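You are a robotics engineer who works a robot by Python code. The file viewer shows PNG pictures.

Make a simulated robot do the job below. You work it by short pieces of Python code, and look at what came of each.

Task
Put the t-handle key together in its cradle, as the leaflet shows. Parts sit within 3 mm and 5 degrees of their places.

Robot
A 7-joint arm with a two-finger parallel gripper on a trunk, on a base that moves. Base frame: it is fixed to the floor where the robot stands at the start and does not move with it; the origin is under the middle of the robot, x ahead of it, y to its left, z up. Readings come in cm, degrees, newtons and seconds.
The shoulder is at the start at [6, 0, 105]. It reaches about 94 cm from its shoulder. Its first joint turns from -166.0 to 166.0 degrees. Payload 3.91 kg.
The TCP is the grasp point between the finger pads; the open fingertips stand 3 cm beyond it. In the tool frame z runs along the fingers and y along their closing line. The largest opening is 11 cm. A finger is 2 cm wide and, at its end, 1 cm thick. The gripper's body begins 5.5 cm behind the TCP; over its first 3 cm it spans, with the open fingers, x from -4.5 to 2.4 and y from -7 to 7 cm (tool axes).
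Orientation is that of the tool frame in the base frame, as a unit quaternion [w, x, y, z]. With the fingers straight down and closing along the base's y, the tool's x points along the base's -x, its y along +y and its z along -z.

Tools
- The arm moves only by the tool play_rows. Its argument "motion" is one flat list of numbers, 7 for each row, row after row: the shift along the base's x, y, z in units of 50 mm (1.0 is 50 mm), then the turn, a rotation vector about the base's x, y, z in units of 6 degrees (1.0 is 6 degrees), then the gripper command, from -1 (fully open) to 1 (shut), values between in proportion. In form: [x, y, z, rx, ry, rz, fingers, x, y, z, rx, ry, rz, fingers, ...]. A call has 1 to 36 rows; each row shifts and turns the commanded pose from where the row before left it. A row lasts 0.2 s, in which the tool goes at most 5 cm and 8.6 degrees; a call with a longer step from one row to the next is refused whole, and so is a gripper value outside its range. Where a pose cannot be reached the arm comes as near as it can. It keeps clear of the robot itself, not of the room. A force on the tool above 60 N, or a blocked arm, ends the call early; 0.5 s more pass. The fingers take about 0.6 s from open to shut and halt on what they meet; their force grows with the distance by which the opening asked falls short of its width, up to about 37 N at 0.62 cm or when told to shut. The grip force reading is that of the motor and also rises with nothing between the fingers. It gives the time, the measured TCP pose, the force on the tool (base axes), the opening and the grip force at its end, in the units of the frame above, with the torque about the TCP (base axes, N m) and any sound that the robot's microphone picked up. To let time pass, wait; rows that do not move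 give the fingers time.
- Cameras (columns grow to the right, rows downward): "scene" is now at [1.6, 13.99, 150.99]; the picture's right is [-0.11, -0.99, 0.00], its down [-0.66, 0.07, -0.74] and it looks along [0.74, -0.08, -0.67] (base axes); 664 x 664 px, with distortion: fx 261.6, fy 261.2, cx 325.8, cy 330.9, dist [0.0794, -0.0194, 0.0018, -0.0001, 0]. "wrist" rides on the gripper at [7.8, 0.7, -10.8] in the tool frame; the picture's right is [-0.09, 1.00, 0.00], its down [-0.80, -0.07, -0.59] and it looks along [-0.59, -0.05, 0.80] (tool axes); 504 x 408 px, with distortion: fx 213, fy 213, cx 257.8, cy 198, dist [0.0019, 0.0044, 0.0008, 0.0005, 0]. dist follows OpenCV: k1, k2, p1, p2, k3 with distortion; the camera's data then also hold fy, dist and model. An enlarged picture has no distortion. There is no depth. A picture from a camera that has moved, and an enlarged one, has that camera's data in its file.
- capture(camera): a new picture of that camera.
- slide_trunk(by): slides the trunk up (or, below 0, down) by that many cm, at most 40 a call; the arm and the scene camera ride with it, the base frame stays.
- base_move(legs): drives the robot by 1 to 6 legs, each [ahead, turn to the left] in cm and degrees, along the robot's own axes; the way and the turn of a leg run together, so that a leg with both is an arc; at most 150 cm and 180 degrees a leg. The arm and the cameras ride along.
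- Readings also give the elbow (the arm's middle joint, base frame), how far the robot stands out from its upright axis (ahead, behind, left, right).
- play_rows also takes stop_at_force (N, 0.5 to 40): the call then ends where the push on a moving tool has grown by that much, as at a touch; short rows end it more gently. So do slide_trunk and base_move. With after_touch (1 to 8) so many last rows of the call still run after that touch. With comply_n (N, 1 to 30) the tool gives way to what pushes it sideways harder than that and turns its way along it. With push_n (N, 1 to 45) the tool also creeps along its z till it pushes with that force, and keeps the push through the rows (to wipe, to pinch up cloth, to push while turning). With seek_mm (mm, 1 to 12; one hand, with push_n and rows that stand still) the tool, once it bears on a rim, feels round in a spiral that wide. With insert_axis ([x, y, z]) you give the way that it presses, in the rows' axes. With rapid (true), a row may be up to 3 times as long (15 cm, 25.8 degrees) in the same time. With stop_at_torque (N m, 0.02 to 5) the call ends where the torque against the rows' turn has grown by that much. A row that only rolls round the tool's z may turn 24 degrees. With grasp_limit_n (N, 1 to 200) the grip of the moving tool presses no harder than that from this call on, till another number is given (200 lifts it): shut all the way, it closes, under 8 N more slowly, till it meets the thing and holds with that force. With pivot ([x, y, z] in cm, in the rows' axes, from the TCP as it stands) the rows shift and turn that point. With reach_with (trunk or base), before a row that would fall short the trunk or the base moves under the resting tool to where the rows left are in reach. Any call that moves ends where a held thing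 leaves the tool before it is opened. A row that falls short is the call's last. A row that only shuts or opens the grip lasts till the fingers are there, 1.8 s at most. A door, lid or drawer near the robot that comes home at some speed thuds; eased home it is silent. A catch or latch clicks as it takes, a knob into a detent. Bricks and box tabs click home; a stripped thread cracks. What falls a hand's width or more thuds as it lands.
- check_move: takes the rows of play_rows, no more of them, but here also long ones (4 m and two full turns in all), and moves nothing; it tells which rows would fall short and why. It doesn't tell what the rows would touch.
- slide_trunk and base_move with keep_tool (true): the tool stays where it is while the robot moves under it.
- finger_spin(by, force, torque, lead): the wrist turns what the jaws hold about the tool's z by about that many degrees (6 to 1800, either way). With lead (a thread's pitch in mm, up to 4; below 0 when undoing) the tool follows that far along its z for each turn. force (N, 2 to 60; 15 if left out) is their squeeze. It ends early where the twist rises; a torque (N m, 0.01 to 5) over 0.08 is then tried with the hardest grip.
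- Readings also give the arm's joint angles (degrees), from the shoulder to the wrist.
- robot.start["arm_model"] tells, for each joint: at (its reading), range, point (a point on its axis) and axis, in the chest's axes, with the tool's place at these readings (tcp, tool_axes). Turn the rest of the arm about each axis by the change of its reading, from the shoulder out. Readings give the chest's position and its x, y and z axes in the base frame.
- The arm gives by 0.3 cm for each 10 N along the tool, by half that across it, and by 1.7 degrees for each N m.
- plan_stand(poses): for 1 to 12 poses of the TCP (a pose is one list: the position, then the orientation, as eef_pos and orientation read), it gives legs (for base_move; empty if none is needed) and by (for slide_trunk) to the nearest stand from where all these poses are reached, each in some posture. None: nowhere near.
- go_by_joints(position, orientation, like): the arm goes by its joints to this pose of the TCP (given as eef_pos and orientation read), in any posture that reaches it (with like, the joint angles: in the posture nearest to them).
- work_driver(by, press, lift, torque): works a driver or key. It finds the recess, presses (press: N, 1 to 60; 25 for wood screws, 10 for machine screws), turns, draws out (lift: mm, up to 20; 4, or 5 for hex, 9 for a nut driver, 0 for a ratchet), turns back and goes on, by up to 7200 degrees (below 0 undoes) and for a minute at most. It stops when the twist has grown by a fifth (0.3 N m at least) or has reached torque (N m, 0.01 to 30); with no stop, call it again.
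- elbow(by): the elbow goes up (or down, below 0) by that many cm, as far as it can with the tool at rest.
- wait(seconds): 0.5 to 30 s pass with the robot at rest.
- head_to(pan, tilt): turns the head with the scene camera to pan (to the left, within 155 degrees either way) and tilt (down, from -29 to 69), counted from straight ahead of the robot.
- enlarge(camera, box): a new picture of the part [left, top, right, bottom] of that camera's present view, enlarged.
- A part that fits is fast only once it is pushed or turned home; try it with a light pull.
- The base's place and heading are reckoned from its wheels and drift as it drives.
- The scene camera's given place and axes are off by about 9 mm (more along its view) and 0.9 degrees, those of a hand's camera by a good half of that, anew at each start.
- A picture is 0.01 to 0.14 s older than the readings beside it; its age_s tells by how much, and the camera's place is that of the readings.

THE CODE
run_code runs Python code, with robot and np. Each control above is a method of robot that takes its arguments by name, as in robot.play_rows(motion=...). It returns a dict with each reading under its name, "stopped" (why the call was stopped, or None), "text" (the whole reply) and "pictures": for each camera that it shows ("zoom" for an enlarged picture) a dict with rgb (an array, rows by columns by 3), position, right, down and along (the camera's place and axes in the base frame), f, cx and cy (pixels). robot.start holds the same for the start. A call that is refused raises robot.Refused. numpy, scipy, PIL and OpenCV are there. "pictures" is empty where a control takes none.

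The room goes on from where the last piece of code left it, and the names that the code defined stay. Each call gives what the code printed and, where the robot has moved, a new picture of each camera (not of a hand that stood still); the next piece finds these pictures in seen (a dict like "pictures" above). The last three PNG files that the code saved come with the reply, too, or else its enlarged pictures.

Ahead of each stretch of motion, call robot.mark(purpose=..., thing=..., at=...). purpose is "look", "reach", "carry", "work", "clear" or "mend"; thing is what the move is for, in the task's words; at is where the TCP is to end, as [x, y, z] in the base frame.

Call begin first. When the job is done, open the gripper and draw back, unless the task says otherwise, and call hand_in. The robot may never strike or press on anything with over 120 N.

Request:
begin()

```text
The code runs in /workdir/runs/start0.
time_s: 0.0
eef_pos: [29.09, -20.52, 104.81]
orientation: [0.0, 0.0, 1.0, 0.0]
force: [-0.1, -0.1, 0.4]
wrist_torque: [-0.01, -0.03, 0.02]
grip_width: 10.98
finger_force: 0.0
joint angles: [11.9, -5.5, -28.2, 131.5, -3.2, 53.4, -38.1]
elbow: [5.54, -1.37, 143.27]
trunk travel left (down, up): [-49.5, 11.5]
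robot x, y, heading: [-0.34, 0.21, 0.0]
stands out: [34.9, 25.0, 25.8, 27.5]
chest position: [-0.02, 0.0, 104.99]
chest axes: [[1.0, 0.0, 0.0], [0.0, 1.0, 0.0], [0.0, 0.0, 1.0]]
head pan, tilt: [-6.3, 42.0]
at 0 s; pictures: scene, wrist
```

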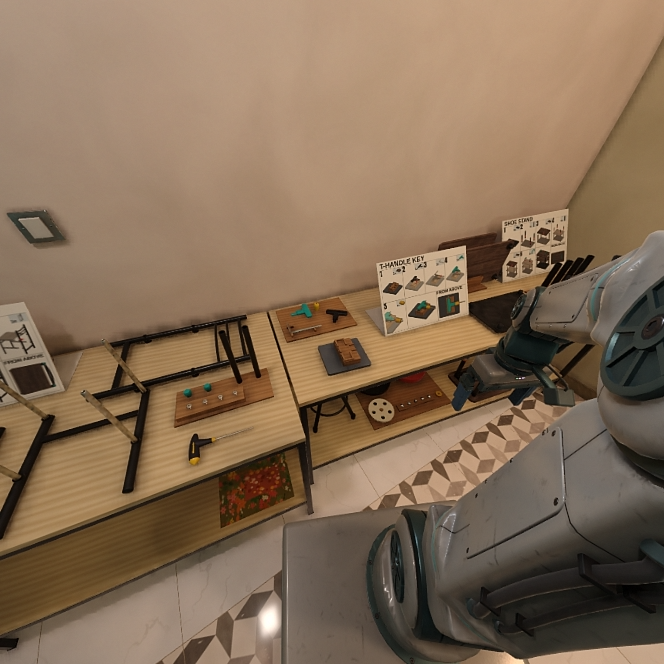

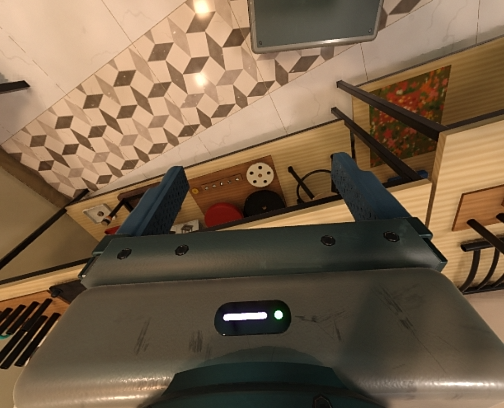

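```python
from PIL import Image
import json
print({k:v for k,v in robot.start.items() if k not in('pictures',)})
def save(p,name,sc=1):
    im=Image.fromarray(p['rgb']); 
    if sc!=1: im=im.resize((int(im.width*sc),int(im.height*sc)),Image.LANCZOS)
    im.save(name)
z1=robot.enlarge(camera='scene',box=[368,238,478,348])['pictures']['zoom']
z2=robot.enlarge(camera='scene',box=[270,280,380,390])['pictures']['zoom']
print(z1['rgb'].shape,{k:v for k,v in z1.items() if k!='rgb'})
save(z1,'a.png',1.5);save(z2,'b.png',1.5)
```

```text
{'stopped': None, 'text': 'time_s: 0.0\neef_pos: [29.09, -20.52, 104.81]\norientation: [0.0, 0.0, 1.0, 0.0]\nforce: [-0.1, -0.1, 0.4]\nwrist_torque: [-0.01, -0.03, 0.02]\ngrip_width: 10.98\nfinger_force: 0.0\njoint angles: [11.9, -5.5, -28.2, 131.5, -3.2, 53.4, -38.1]\nelbow: [5.54, -1.37, 143.27]\ntrunk travel left (down, up): [-49.5, 11.5]\nrobot x, y, heading: [-0.34, 0.21, 0.0]\nstands out: [34.9, 25.0, 25.8, 27.5]\nchest position: [-0.02, 0.0, 104.99]\nchest axes: [[1.0, 0.0, 0.0], [0.0, 1.0, 0.0], [0.0, 0.0, 1.0]]\nhead pan, tilt: [-6.3, 42.0]', 'time_s': 0.0, 'eef_pos': [29.09, -20.52, 104.81], 'orientation': [0.0, 0.0, 1.0, 0.0], 'force': [-0.1, -0.1, 0.4], 'wrist_torque': [-0.01, -0.03, 0.02], 'grip_width': 10.98, 'finger_force': 0.0, 'joint angles': [11.9, -5.5, -28.2, 131.5, -3.2, 53.4, -38.1], 'elbow': [5.54, -1.37, 143.27], 'trunk travel left (down, up)': [-49.5, 11.5], 'robot x, y, heading': [-0.34, 0.21, 0.0], 'stands out': [34.9, 25.0, 25.8, 27.5], 'chest position': [-0.02, 0.0, 104.99], 'chest axes': [[1.0, 0.0, 0.0], [0.0, 1.0, 0.0], [0.0, 0.0, 1.0]], 'head pan, tilt': [-6.3, 42.0], 'arm_model': {'at': [11.92, -5.51, -28.19, 131.54, -3.24, 53.37, -38.06], 'range': [[-164.0, 164.0], [-84.0, 118.0], [-147.0, 147.0], [2.0, 147.0],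 [-164.0, 164.0], [-115.0, 115.0], [-172.0, 172.0]], 'point': [[6.0, 0.0, -15.99], [6.0, 0.0, 0.01], [4.93, 0.22, 11.35], [5.31, -1.68, 38.15], [14.02, -8.78, 34.5], [29.06, -20.55, 20.3], [29.06, -20.55, 13.3]], 'axis': [[0.0, 0.0, -1.0], [0.2065, 0.9784, 0.0], [-0.094, 0.0198, 0.9954], [0.6421, 0.7653, 0.0454], [0.6318, -0.4947, -0.5967], [0.6165, 0.7874, 0.0], [0.0, 0.0, -1.0]], 'slides': [False, False, False, False, False, False, False], 'tcp': [29.06, -20.55, -0.2], 'tool_axes': [[-1.0, 0.0, 0.0], [0.0, 1.0, 0.0], [0.0, 0.0, -1.0]]}}
(664, 664, 3) {'position': array([  1.6 ,  13.99, 150.99]), 'right': array([-0.1091, -0.994 ,  0.    ]), 'down': array([-0.6649,  0.0729, -0.7433]), 'along': array([ 0.7389, -0.0811, -0.6689]), 'f': 1590.3, 'cx': -246.9, 'cy': 560.2, 'age_s': 0.071}
at 0 s; pictures: a.png, b.png
```

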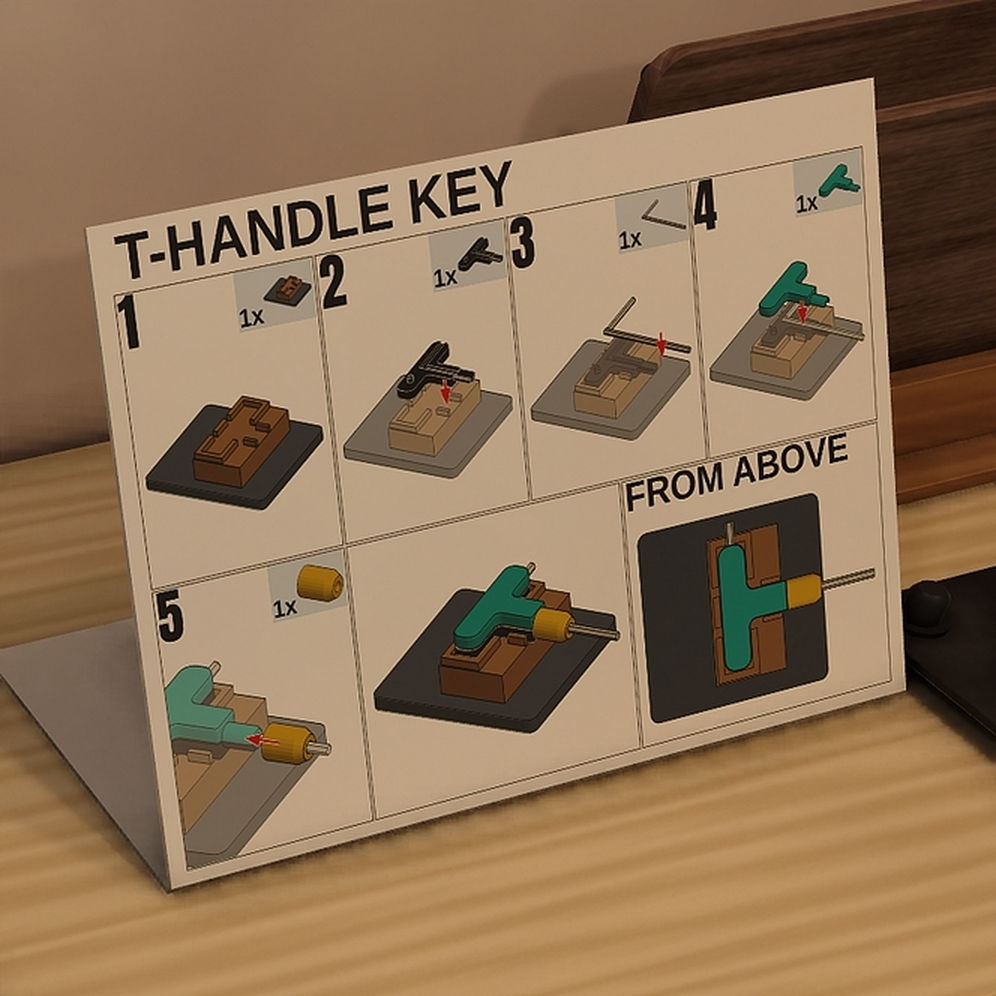

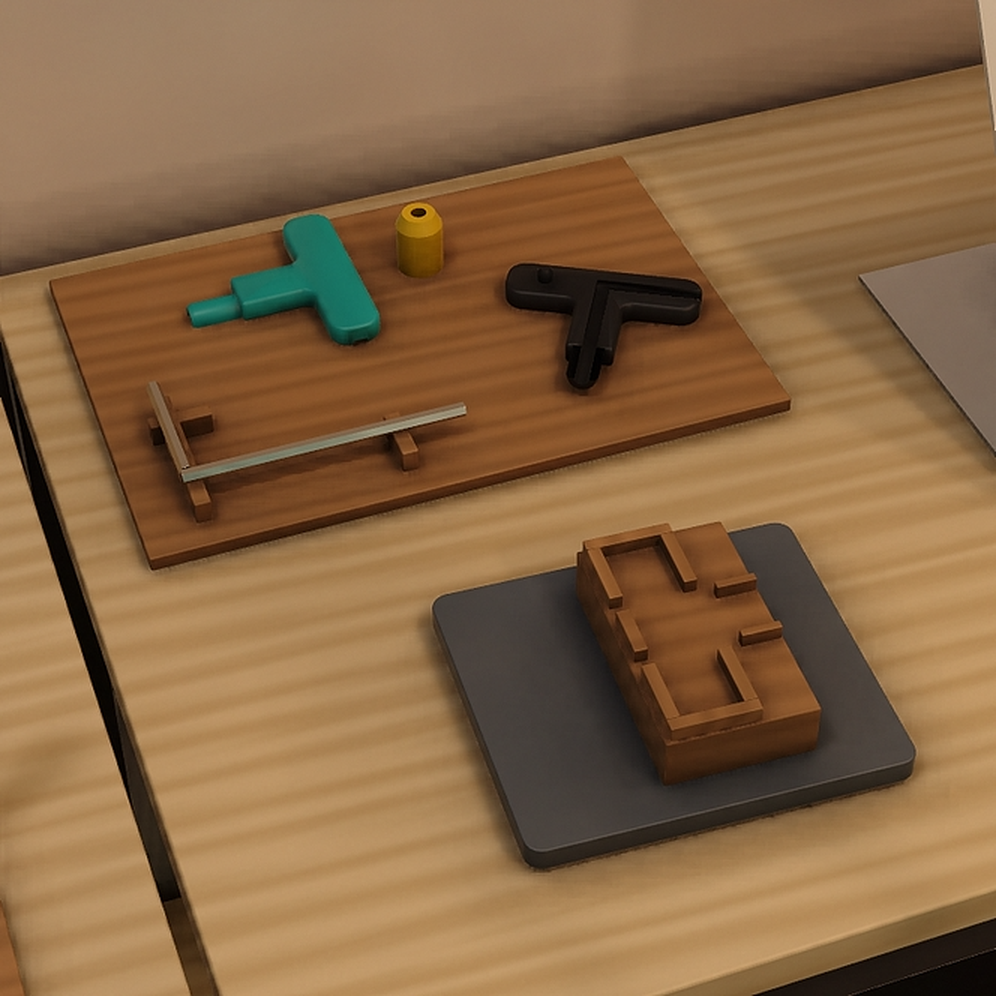

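```python
S0=robot.capture(camera='scene')['pictures']['scene']
W0=robot.capture(camera='wrist')['pictures']['wrist']
print({k:v for k,v in S0.items() if k!='rgb'});print({k:v for k,v in W0.items() if k!='rgb'})
def zoom(box,cam='scene'):
    return robot.enlarge(camera=cam,box=[int(b) for b in box])['pictures']['zoom']
za=zoom([378,252,428,302]);zb=zoom([420,245,470,295]);zc=zoom([380,280,470,340])
save(za,'a.png',1.5);save(zb,'b.png',1.5);save(zc,'c.png',2)
```

```text
{'position': array([  1.6 ,  13.99, 150.99]), 'right': array([-0.1091, -0.994 ,  0.    ]), 'down': array([-0.6649,  0.0729, -0.7433]), 'along': array([ 0.7389, -0.0811, -0.6689]), 'f': 261.6, 'cx': 325.8, 'cy': 330.9, 'fy': 261.2, 'dist': array([ 0.0794, -0.0194,  0.0018, -0.0001,  0.    ]), 'model': 'radial', 'age_s': 0.071}
{'position': array([ 21.23, -19.84, 115.69]), 'right': array([0.087 , 0.9962, 0.    ]), 'down': array([ 0.8014, -0.0701,  0.5941]), 'along': array([ 0.5917, -0.0517, -0.8044]), 'f': 213.0, 'cx': 257.8, 'cy': 198.0, 'fy': 213.0, 'dist': array([0.0019, 0.0044, 0.0008, 0.0005, 0.    ]), 'model': 'radial', 'age_s': 0.079}
at 0 s; pictures: a.png, b.png, c.png
```

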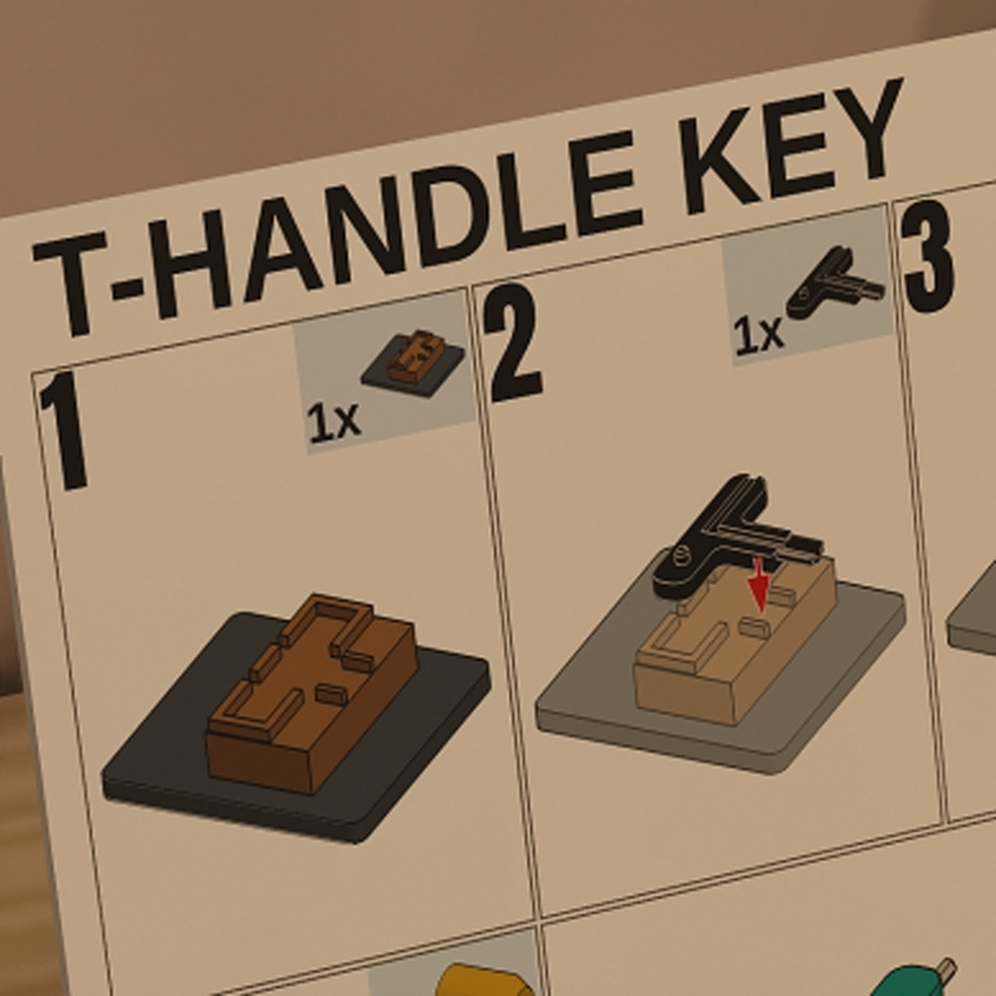

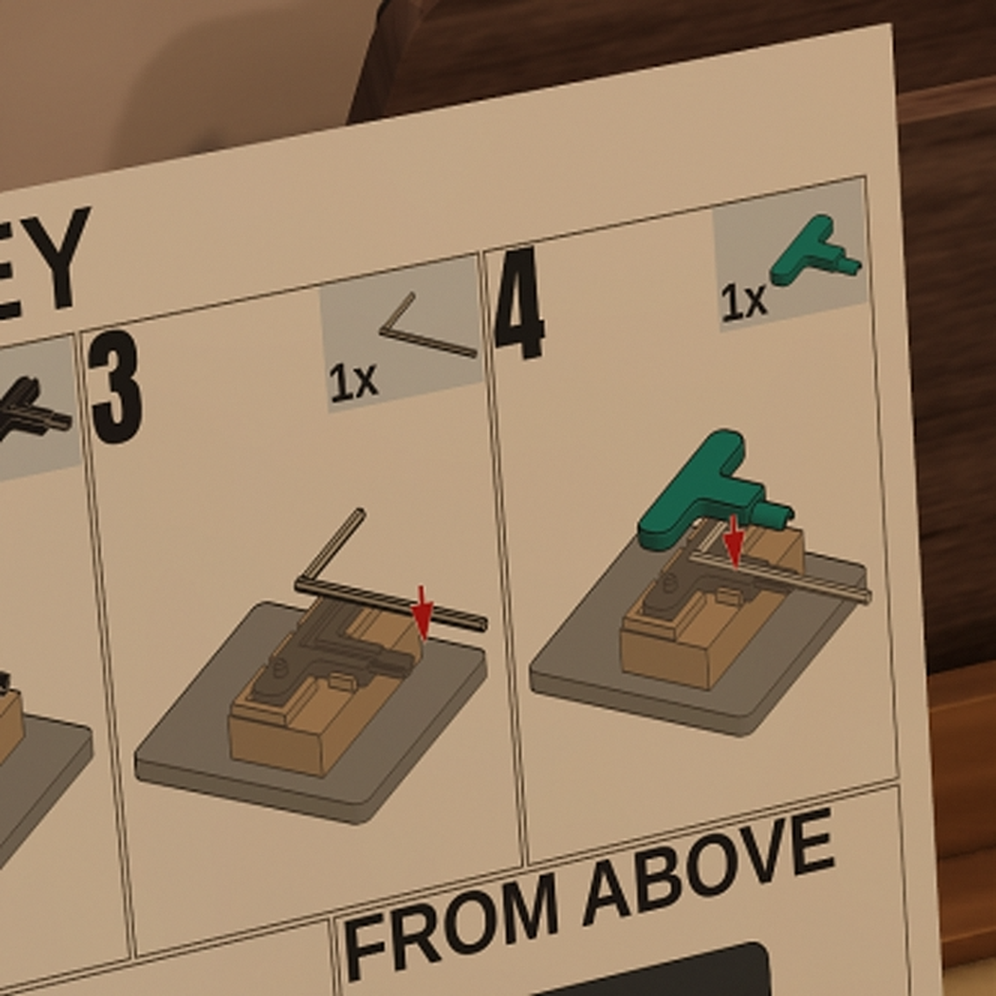

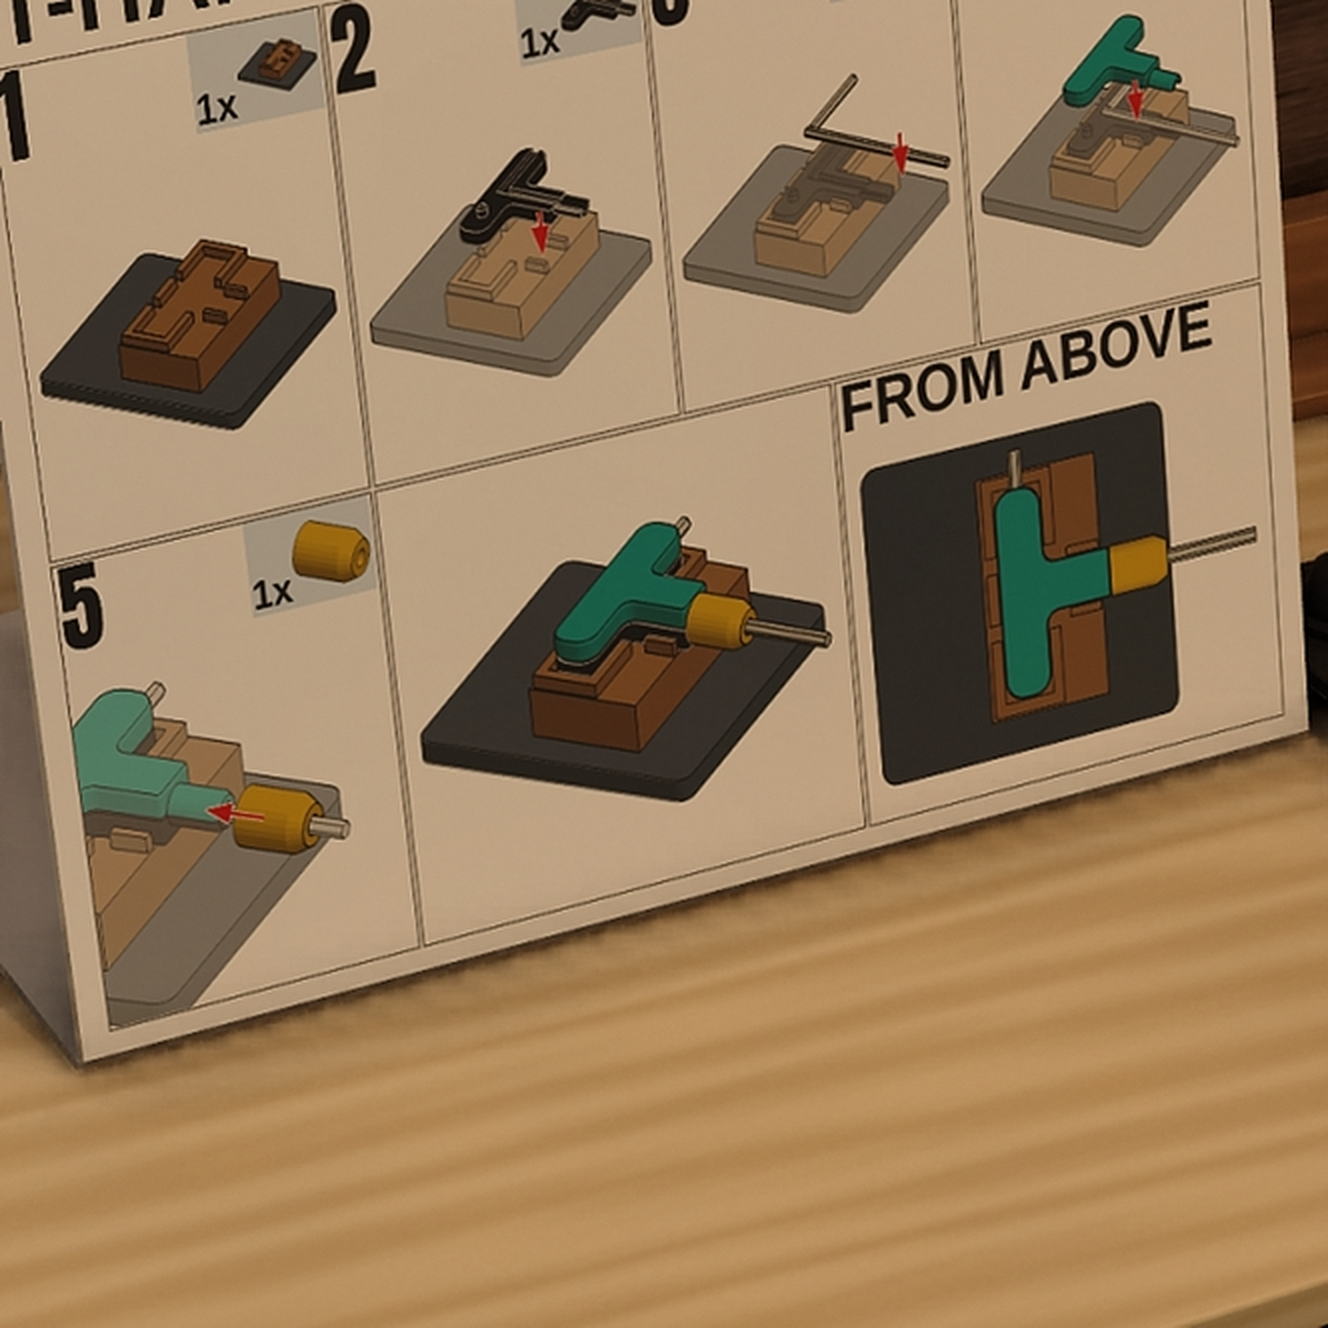

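```python
import cv2
from scipy.spatial.transform import Rotation as Rot
np.set_printoptions(precision=3,suppress=True,linewidth=150)
def ray(p,u,v):
    if 'dist' in p:
        K=np.array([[p['f'],0,p['cx']],[0,p.get('fy',p['f']),p['cy']],[0,0,1.]])
        x,y=cv2.undistortPointsIter(np.array([[[u,v]]],float),K,np.array(p['dist']),None,None,(3,100,1e-9))[0,0]
    else: x,y=(u-p['cx'])/p['f'],(v-p['cy'])/p['f']
    d=x*np.array(p['right'])+y*np.array(p['down'])+np.array(p['along'])
    return np.array(p['position'],float),d/np.linalg.norm(d)
def onz(p,u,v,z):
    o,d=ray(p,u,v); return o+d*(z-o[2])/d[2]
def tri(*obs):
    A=np.zeros((3,3));b=np.zeros(3);rs=[ray(*o) for o in obs]
    for o,d in rs:
        M=np.eye(3)-np.outer(d,d);A+=M;b+=M@o
    X=np.linalg.solve(A,b)
    return X,[round(float(np.linalg.norm(np.cross(X-o,d))),3) for o,d in rs]
def proj(p,X):
    X=np.atleast_2d(np.array(X,float))-np.array(p['position'])
    c=X@np.array([p['right'],p['down'],p['along']]).T
    x,y=c[:,0]/c[:,2],c[:,1]/c[:,2]
    if 'dist' in p:
        k1,k2,p1,p2,k3=p['dist'];r2=x*x+y*y;s=1+k1*r2+k2*r2*r2+k3*r2**3
        x,y=x*s+2*p1*x*y+p2*(r2+2*x*x),y*s+p1*(r2+2*y*y)+2*p2*x*y
    return np.c_[x*p['f']+p['cx'],y*p.get('fy',p['f'])+p['cy']]
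Z0=z2
zt=zoom([250,390,390,530]); zw=zoom([320,50,480,210],'wrist')
save(zt,'a.png');save(zw,'b.png')
print(zw['rgb'].shape)
print(tri((S0,305,438),(W0,443,128)),tri((S0,297,404),(W0,430,180)),tri((S0,310,513),(W0,340,83)))
```

```text
(408, 504, 3)
(array([39.272, 16.017, 73.08 ]), [0.744, 0.744]) (array([51.573, 18.256, 72.869]), [0.486, 0.486]) (array([40.202, 17.453,  1.68 ]), [0.577, 0.577])
at 0 s; pictures: a.png, b.png
```

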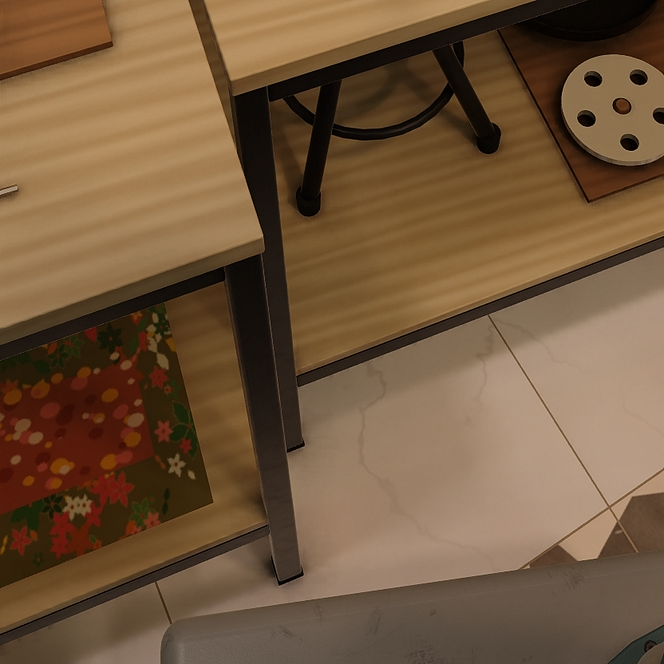

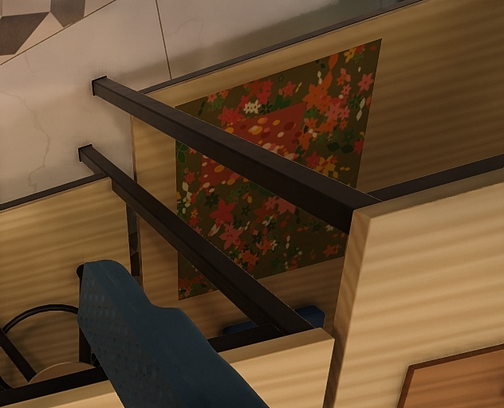

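```python
print(tri((zt,230,80),(zw,334,339)),tri((zt,262,236),(zw,369,216)))
H=73
for n,(u,v,dz) in dict(plateFL=(530,858,1),plateFR=(918,762,1),plateBR=(787,520,1),plateBL=(430,597,1),cradle=(690,630,4),black=(605,290,2),green=(330,280,2),collar=(420,265,1),keycorner=(187,473,3),keytip=(466,409,3),keyshort=(152,384,3),bFL=(150,557,1),bFR=(790,400,1),bBR=(622,157,1),bBL=(50,282,1)).items():
    print(n,onz(Z0,u/1.5,v/1.5,H+dz))
for n,(u,v) in dict(tFL=(298,404),tFR=(500,343),tBL=(268,312),lFR=(305,439),lFL=(0,553),leafL=(387,335),leafR=(469,315)).items(): print(n,onz(S0,u,v,H))
print(onz(S0,284,522,30),onz(S0,284,522,40))
```

```text
(array([51.093, 17.635, 74.224]), [0.152, 0.152]) (array([39.623, 15.979, 74.124]), [0.145, 0.145])
plateFL [62.427  6.292 74.   ]
plateFR [ 65.737 -10.701  74.   ]
plateBR [81.076 -8.111 74.   ]
plateBL [77.824  9.072 74.   ]
cradle [71.633 -1.726 77.   ]
black [98.216 -1.837 75.   ]
green [100.627  12.339  75.   ]
collar [102.714   7.469  74.   ]
keycorner [85.248 19.844 76.   ]
keytip [88.404  6.372 76.   ]
keyshort [91.951 21.484 76.   ]
bFL [81.842 21.765 74.   ]
bFR [89.639 -9.975 74.   ]
bBR [111.49   -4.713  74.   ]
bBL [103.374  27.058  74.   ]
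tFL [52.027 17.905 73.   ]
tFR [ 72.606 -66.087  73.   ]
tBL [104.389  30.771  73.   ]
lFR [39.832 16.116 73.   ]
lFL [23.121 83.748 73.   ]
leafL [ 82.193 -21.716  73.   ]
leafR [ 91.607 -63.27   73.   ]
[30.822 26.484 30.   ] [28.407 25.451 40.   ]
at 0 s; pictures: none, as the robot has not moved
```

```python
zw2=zoom([235,0,395,130],'wrist'); save(zw2,'a.png',2)
print(tri((S0,285,523),(W0,376,38)))
for z in (30,35,40,45): print(z,onz(W0,252,53,z),onz(W0,376,39,z),onz(W0,315,47,z),onz(S0,340,514,z))
def quat(R):
    q=Rot.from_matrix(R).as_quat(); return [float(q[3]),float(q[0]),float(q[1]),float(q[2])]
def mat(q): return Rot.from_quat([q[1],q[2],q[3],q[0]]).as_matrix()
def Rz(a): return Rot.from_euler('z',a,degrees=True).as_matrix()
def Ry(a): return Rot.from_euler('y',a,degrees=True).as_matrix()
def Rx(a): return Rot.from_euler('x',a,degrees=True).as_matrix()
RD=np.diag([-1.,1,-1])
poses=[[99.3,12.3,78]+quat(RD),[99.3,12.3,88]+quat(RD),[97,-1.6,78]+quat(RD),[70.7,-1.5,81]+quat(RD),[85,16,79]+quat(RD)]
print(robot.plan_stand(poses=poses))
zp=zoom([280,295,335,350]); save(zp,'b.png',1.5)
zq=zoom([312,295,357,330]); 
im=(255*(zq['rgb']/255.)**0.55).astype(np.uint8); Image.fromarray(im).resize((996,996),Image.LANCZOS).save('c.png')
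```

```text
(array([28.188, 24.409, 21.936]), [4.753, 4.753])
30 [ 24.339 -22.061  30.   ] [24.22  18.008 30.   ] [24.549 -1.323 30.   ] [30.853  5.321 30.   ]
35 [ 24.157 -21.931  35.   ] [24.045 15.799 35.   ] [24.355 -2.404 35.   ] [29.644  5.679 35.   ]
40 [ 23.976 -21.802  40.   ] [23.871 13.591 40.   ] [24.162 -3.484 40.   ] [28.436  6.038 40.   ]
45 [ 23.794 -21.672  45.   ] [23.696 11.382 45.   ] [23.968 -4.565 45.   ] [27.227  6.396 45.   ]
{'stopped': None, 'text': 'legs: [[0.0, -26.6], [33.54, 0.0], [0.0, 41.6]]\nby: 0.0', 'legs': [[0.0, -26.6], [33.54, 0.0], [0.0, 41.6]], 'by': 0.0, 'pictures': {}}
at 0 s; pictures: scene, wrist, a.png, b.png, c.png
```

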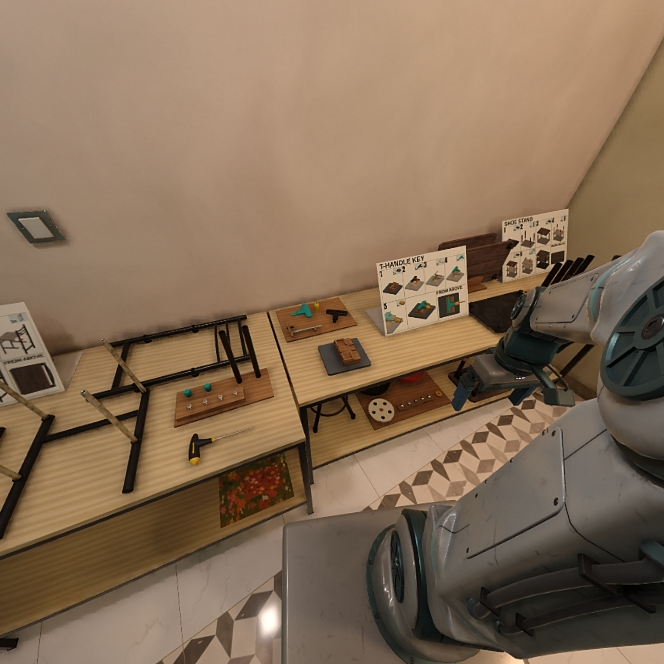

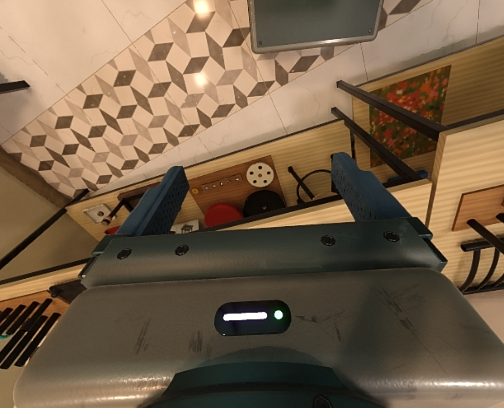

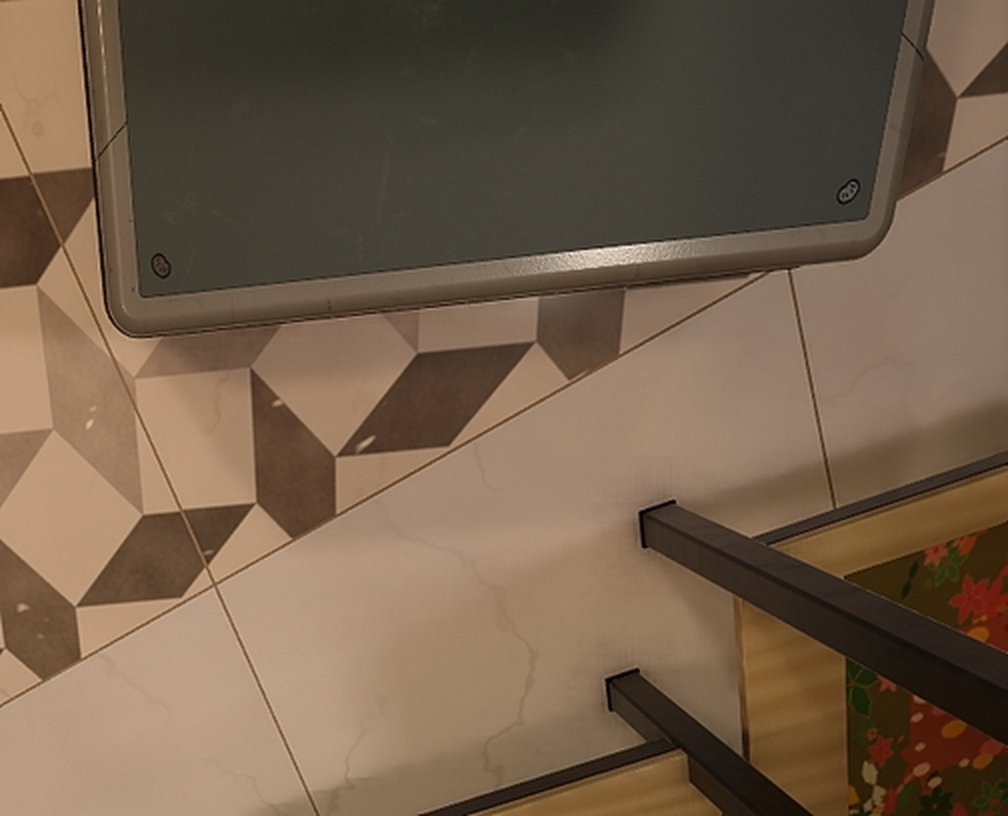

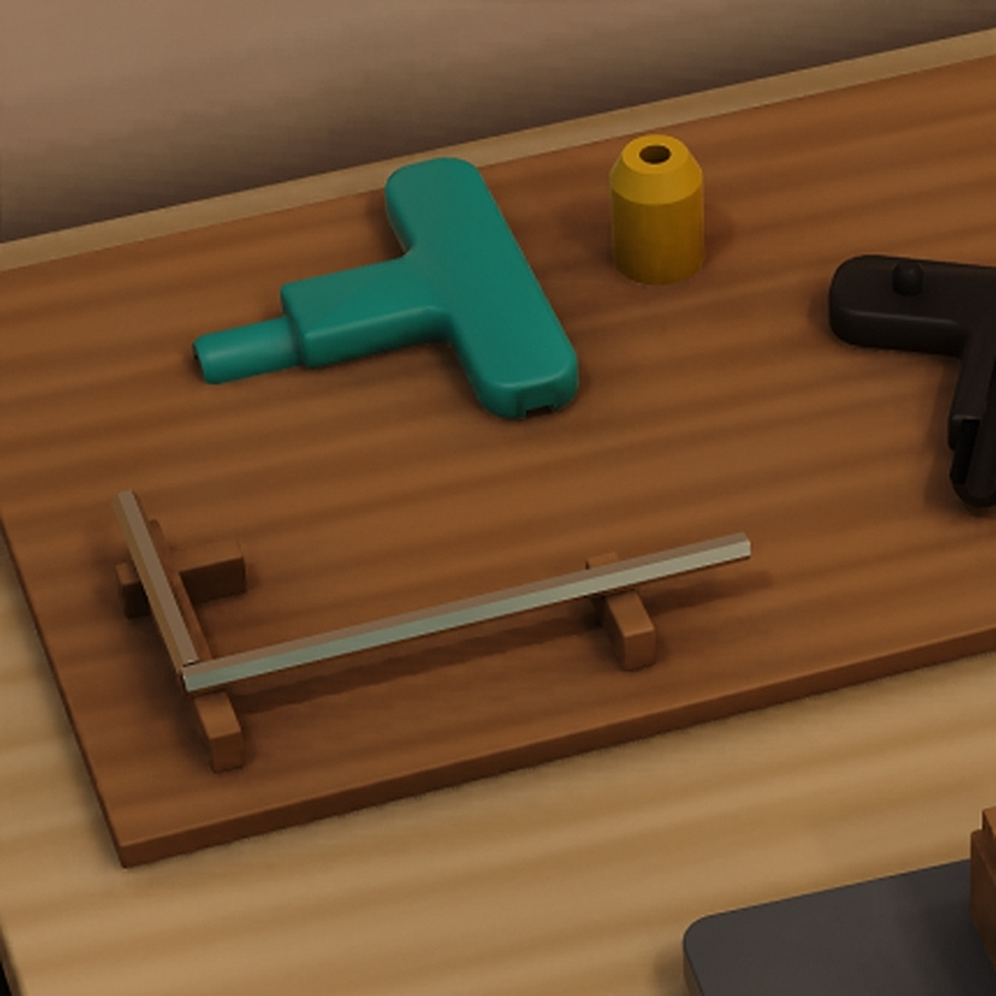

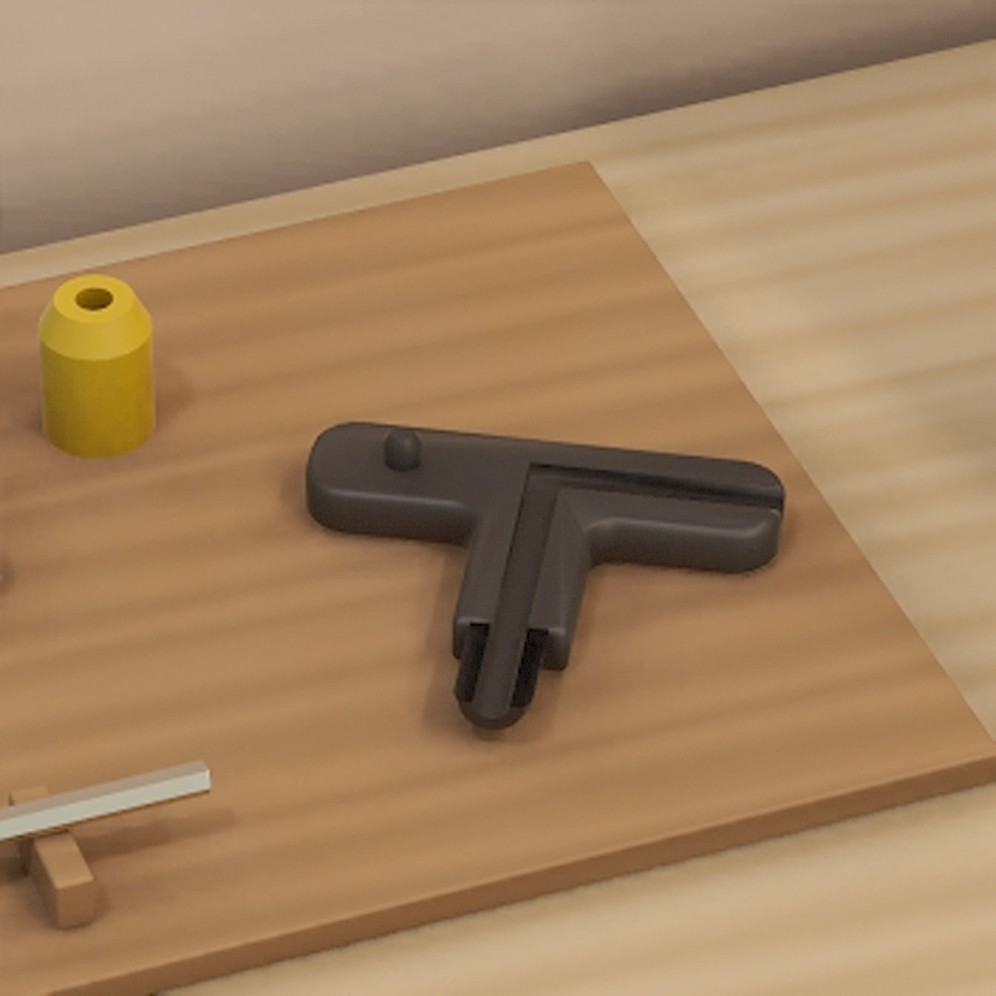

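```python
Zsw0=zoom([0,190,80,270]); Zg0=zoom([440,290,590,440]); Zl0=z1
Zedge0=zoom([220,260,330,370])
save(Zsw0,'a.png');save(Zg0,'b.png',1.5);save(Zedge0,'c.png')
AM=robot.start['arm_model']
def fk(q,all=False):
    R=np.eye(3);t=np.zeros(3);pts=[]
    for i in range(7):
        p=np.array(AM['point'][i]);a=np.array(AM['axis'][i]);a=a/np.linalg.norm(a)
        pts.append(R@p+t)
        Ri=Rot.from_rotvec(a*np.radians(q[i]-AM['at'][i])).as_matrix()
        t=R@(p-Ri@p)+t;R=R@Ri
    P=R@np.array(AM['tcp'])+t;Q=R@np.array(AM['tool_axes']).T
    return (P,Q,pts) if all else (P,Q)
print(fk([0]*7,True))
```

```text
(array([ 5.993, -0.003, 93.497]), array([[ 1.,  0., -0.],
       [-0.,  1., -0.],
       [ 0.,  0.,  1.]]), [array([  6.  ,   0.  , -15.99]), array([6.  , 0.  , 0.01]), array([ 6.002, -0.006, 11.402]), array([ 9.781,  0.   , 38.005]), array([ 5.998, -0.007, 49.199]), array([ 5.996, -0.002, 72.997]), array([ 5.995, -0.002, 79.997])])
at 0 s; pictures: a.png, b.png, c.png
```

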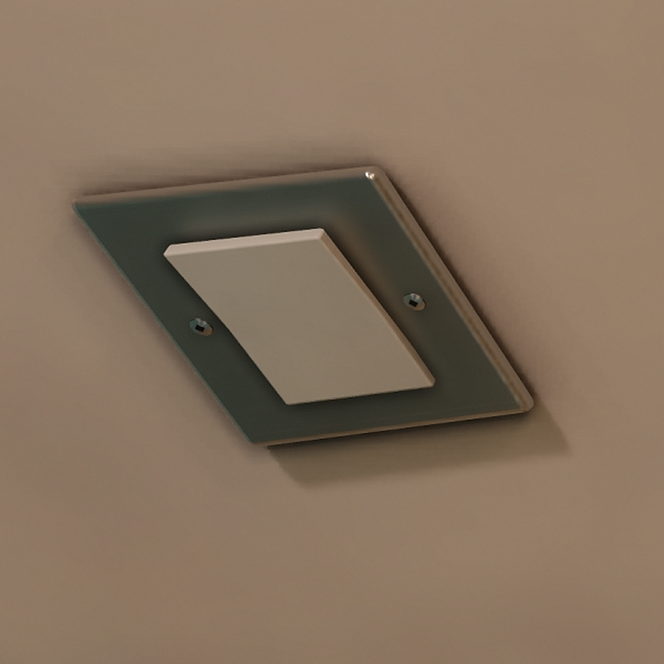

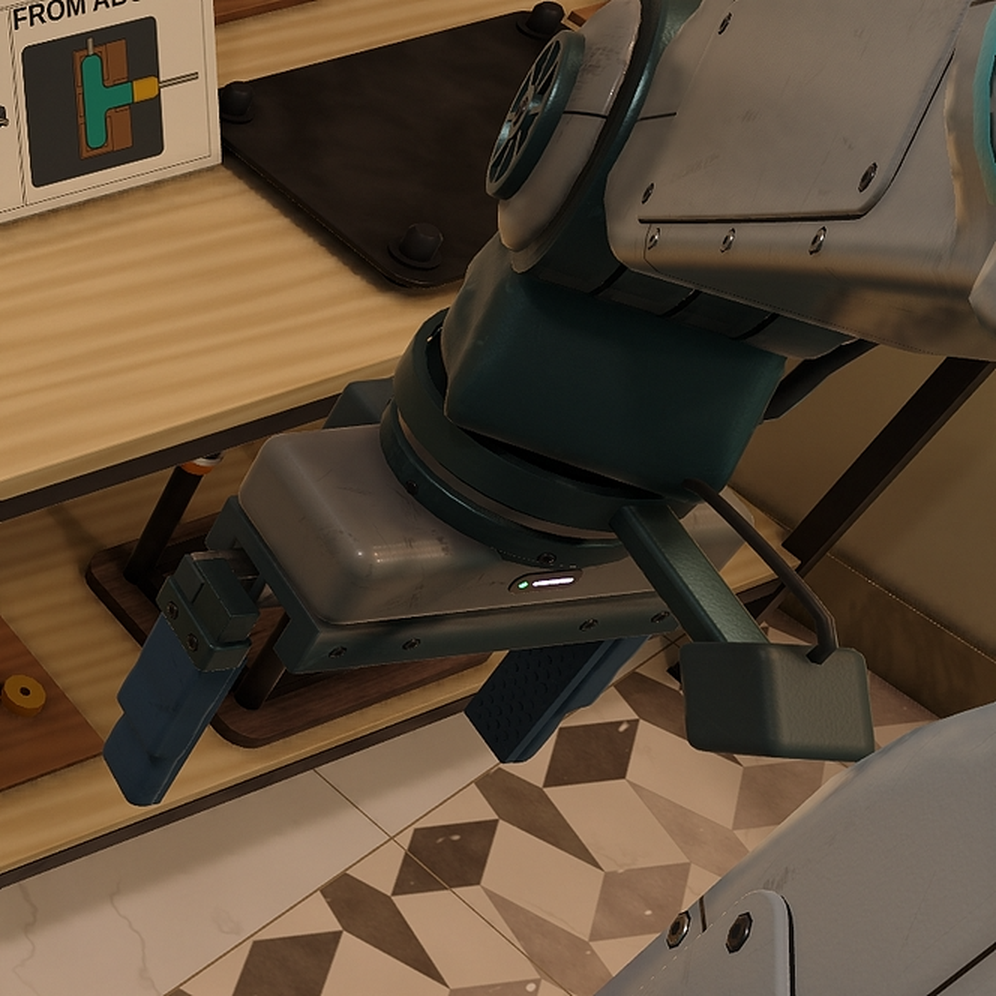

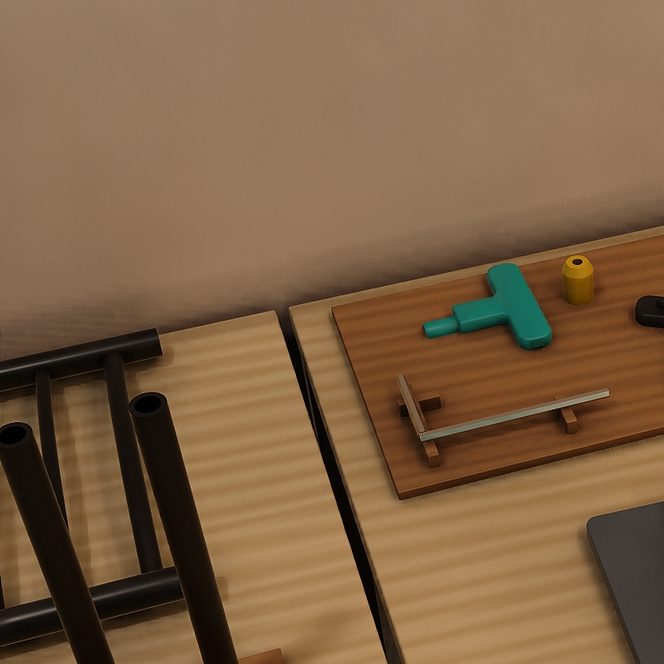

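```python
robot.mark(purpose='reach',thing='black handle half',at=[63,-30,104.8])
r=robot.base_move(legs=[[0,-54.2],[9.8,0],[27.3,68]])
print(r['text'])
```

```text
time_s: 6.6
eef_pos: [62.94, -29.26, 104.82]
orientation: [0.0, -0.117, 0.993, -0.001]
force: [0.4, 0.3, 0.4]
wrist_torque: [0.02, 0.0, -0.02]
grip_width: 10.98
finger_force: 0.0
joint angles: [11.9, -5.5, -28.1, 131.5, -3.2, 53.4, -37.9]
elbow: [35.39, -16.58, 143.02]
trunk travel left (down, up): [-49.5, 11.5]
robot x, y, heading: [29.97, -16.15, 13.5]
stands out: [35.0, 25.6, 25.8, 27.5]
chest position: [29.93, -16.06, 105.04]
chest axes: [[0.9724, 0.2332, 0.0002], [-0.2332, 0.9724, 0.0], [-0.0002, 0.0, 1.0]]
head pan, tilt: [-6.3, 42.0]
at 7 s; pictures: scene, wrist
```

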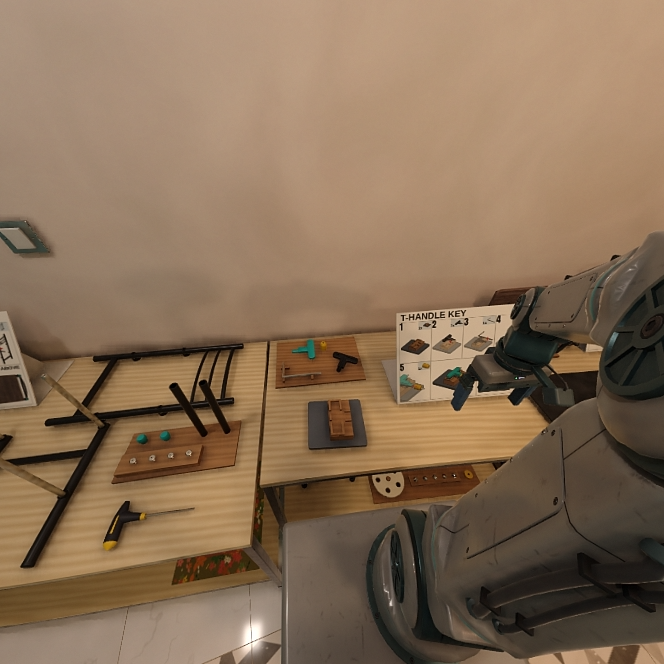

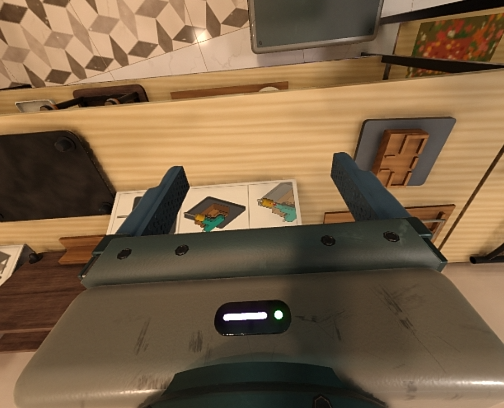

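```python
r1=r
S1=seen['scene'];W1=seen['wrist']
Zp1=zoom([270,315,370,415]);Zc1=zoom([298,385,378,465]);Zsw1=zoom([0,205,65,270]);Zl1=zoom([390,295,520,425])
Wc1=zoom([348,105,464,199],'wrist')
save(Zp1,'a.png',1.5);save(Zc1,'b.png',1.5);save(Wc1,'c.png',2)
print({k:v for k,v in Wc1.items() if k!='rgb'})
```

```text
{'position': array([ 55.3 , -30.43, 115.58]), 'right': array([-0.147,  0.989, -0.002]), 'down': array([0.796, 0.119, 0.594]), 'along': array([ 0.587,  0.086, -0.805]), 'f': 925.5, 'cx': -388.5, 'cy': 403.9, 'age_s': 0.07}
at 7 s; pictures: a.png, b.png, c.png
```

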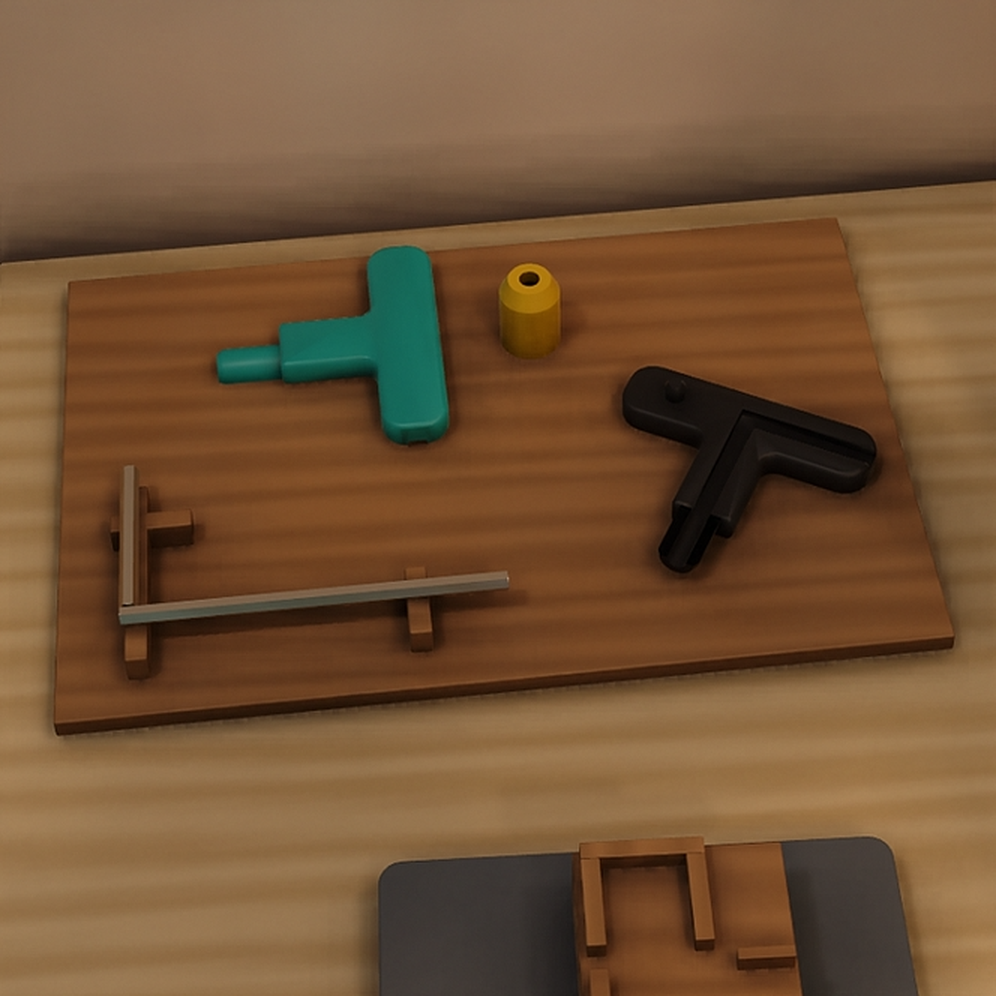

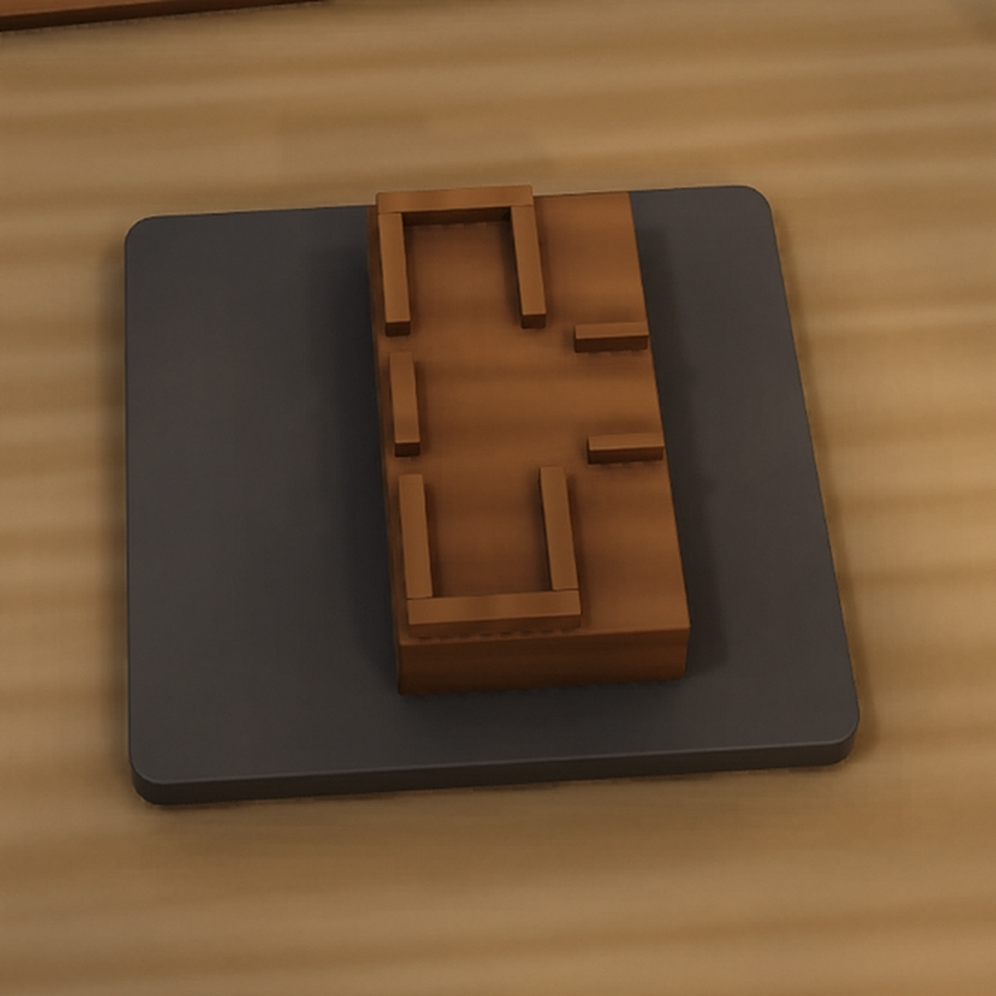

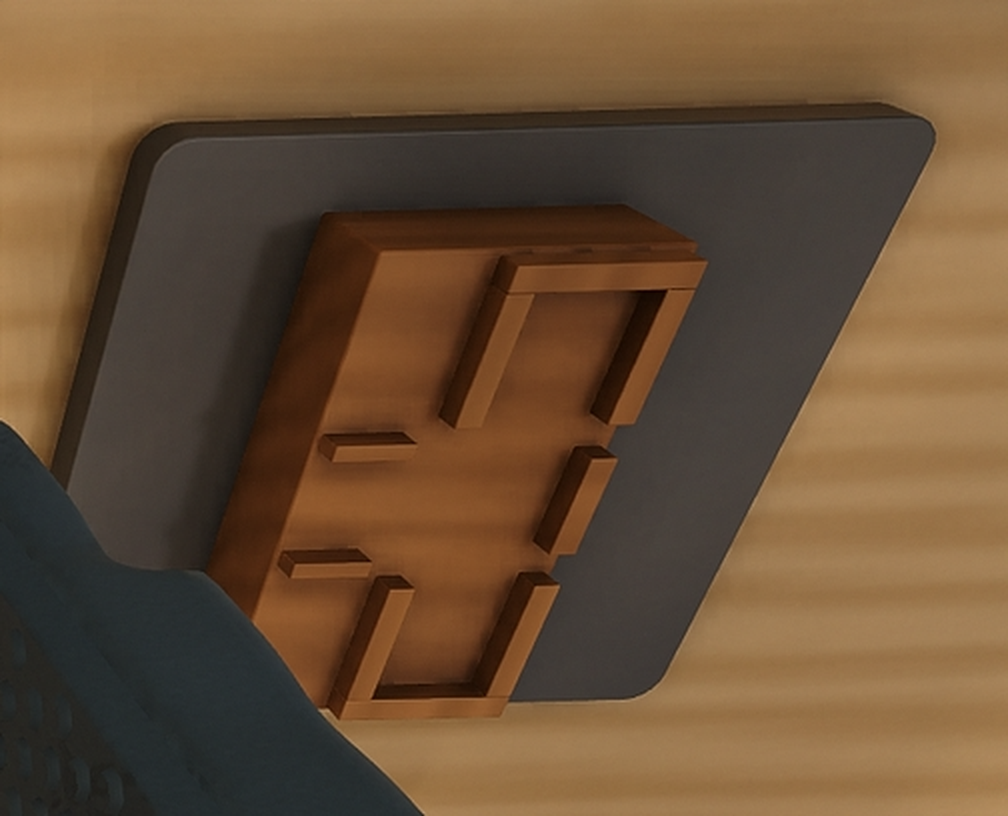

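```python
Wf1=zoom([110,120,410,300],'wrist')
save(Zl1,'a.png',1.5);save(Zsw1,'b.png');save(Wf1,'c.png',2)
```

```text
at 7 s; pictures: a.png, b.png, c.png
```

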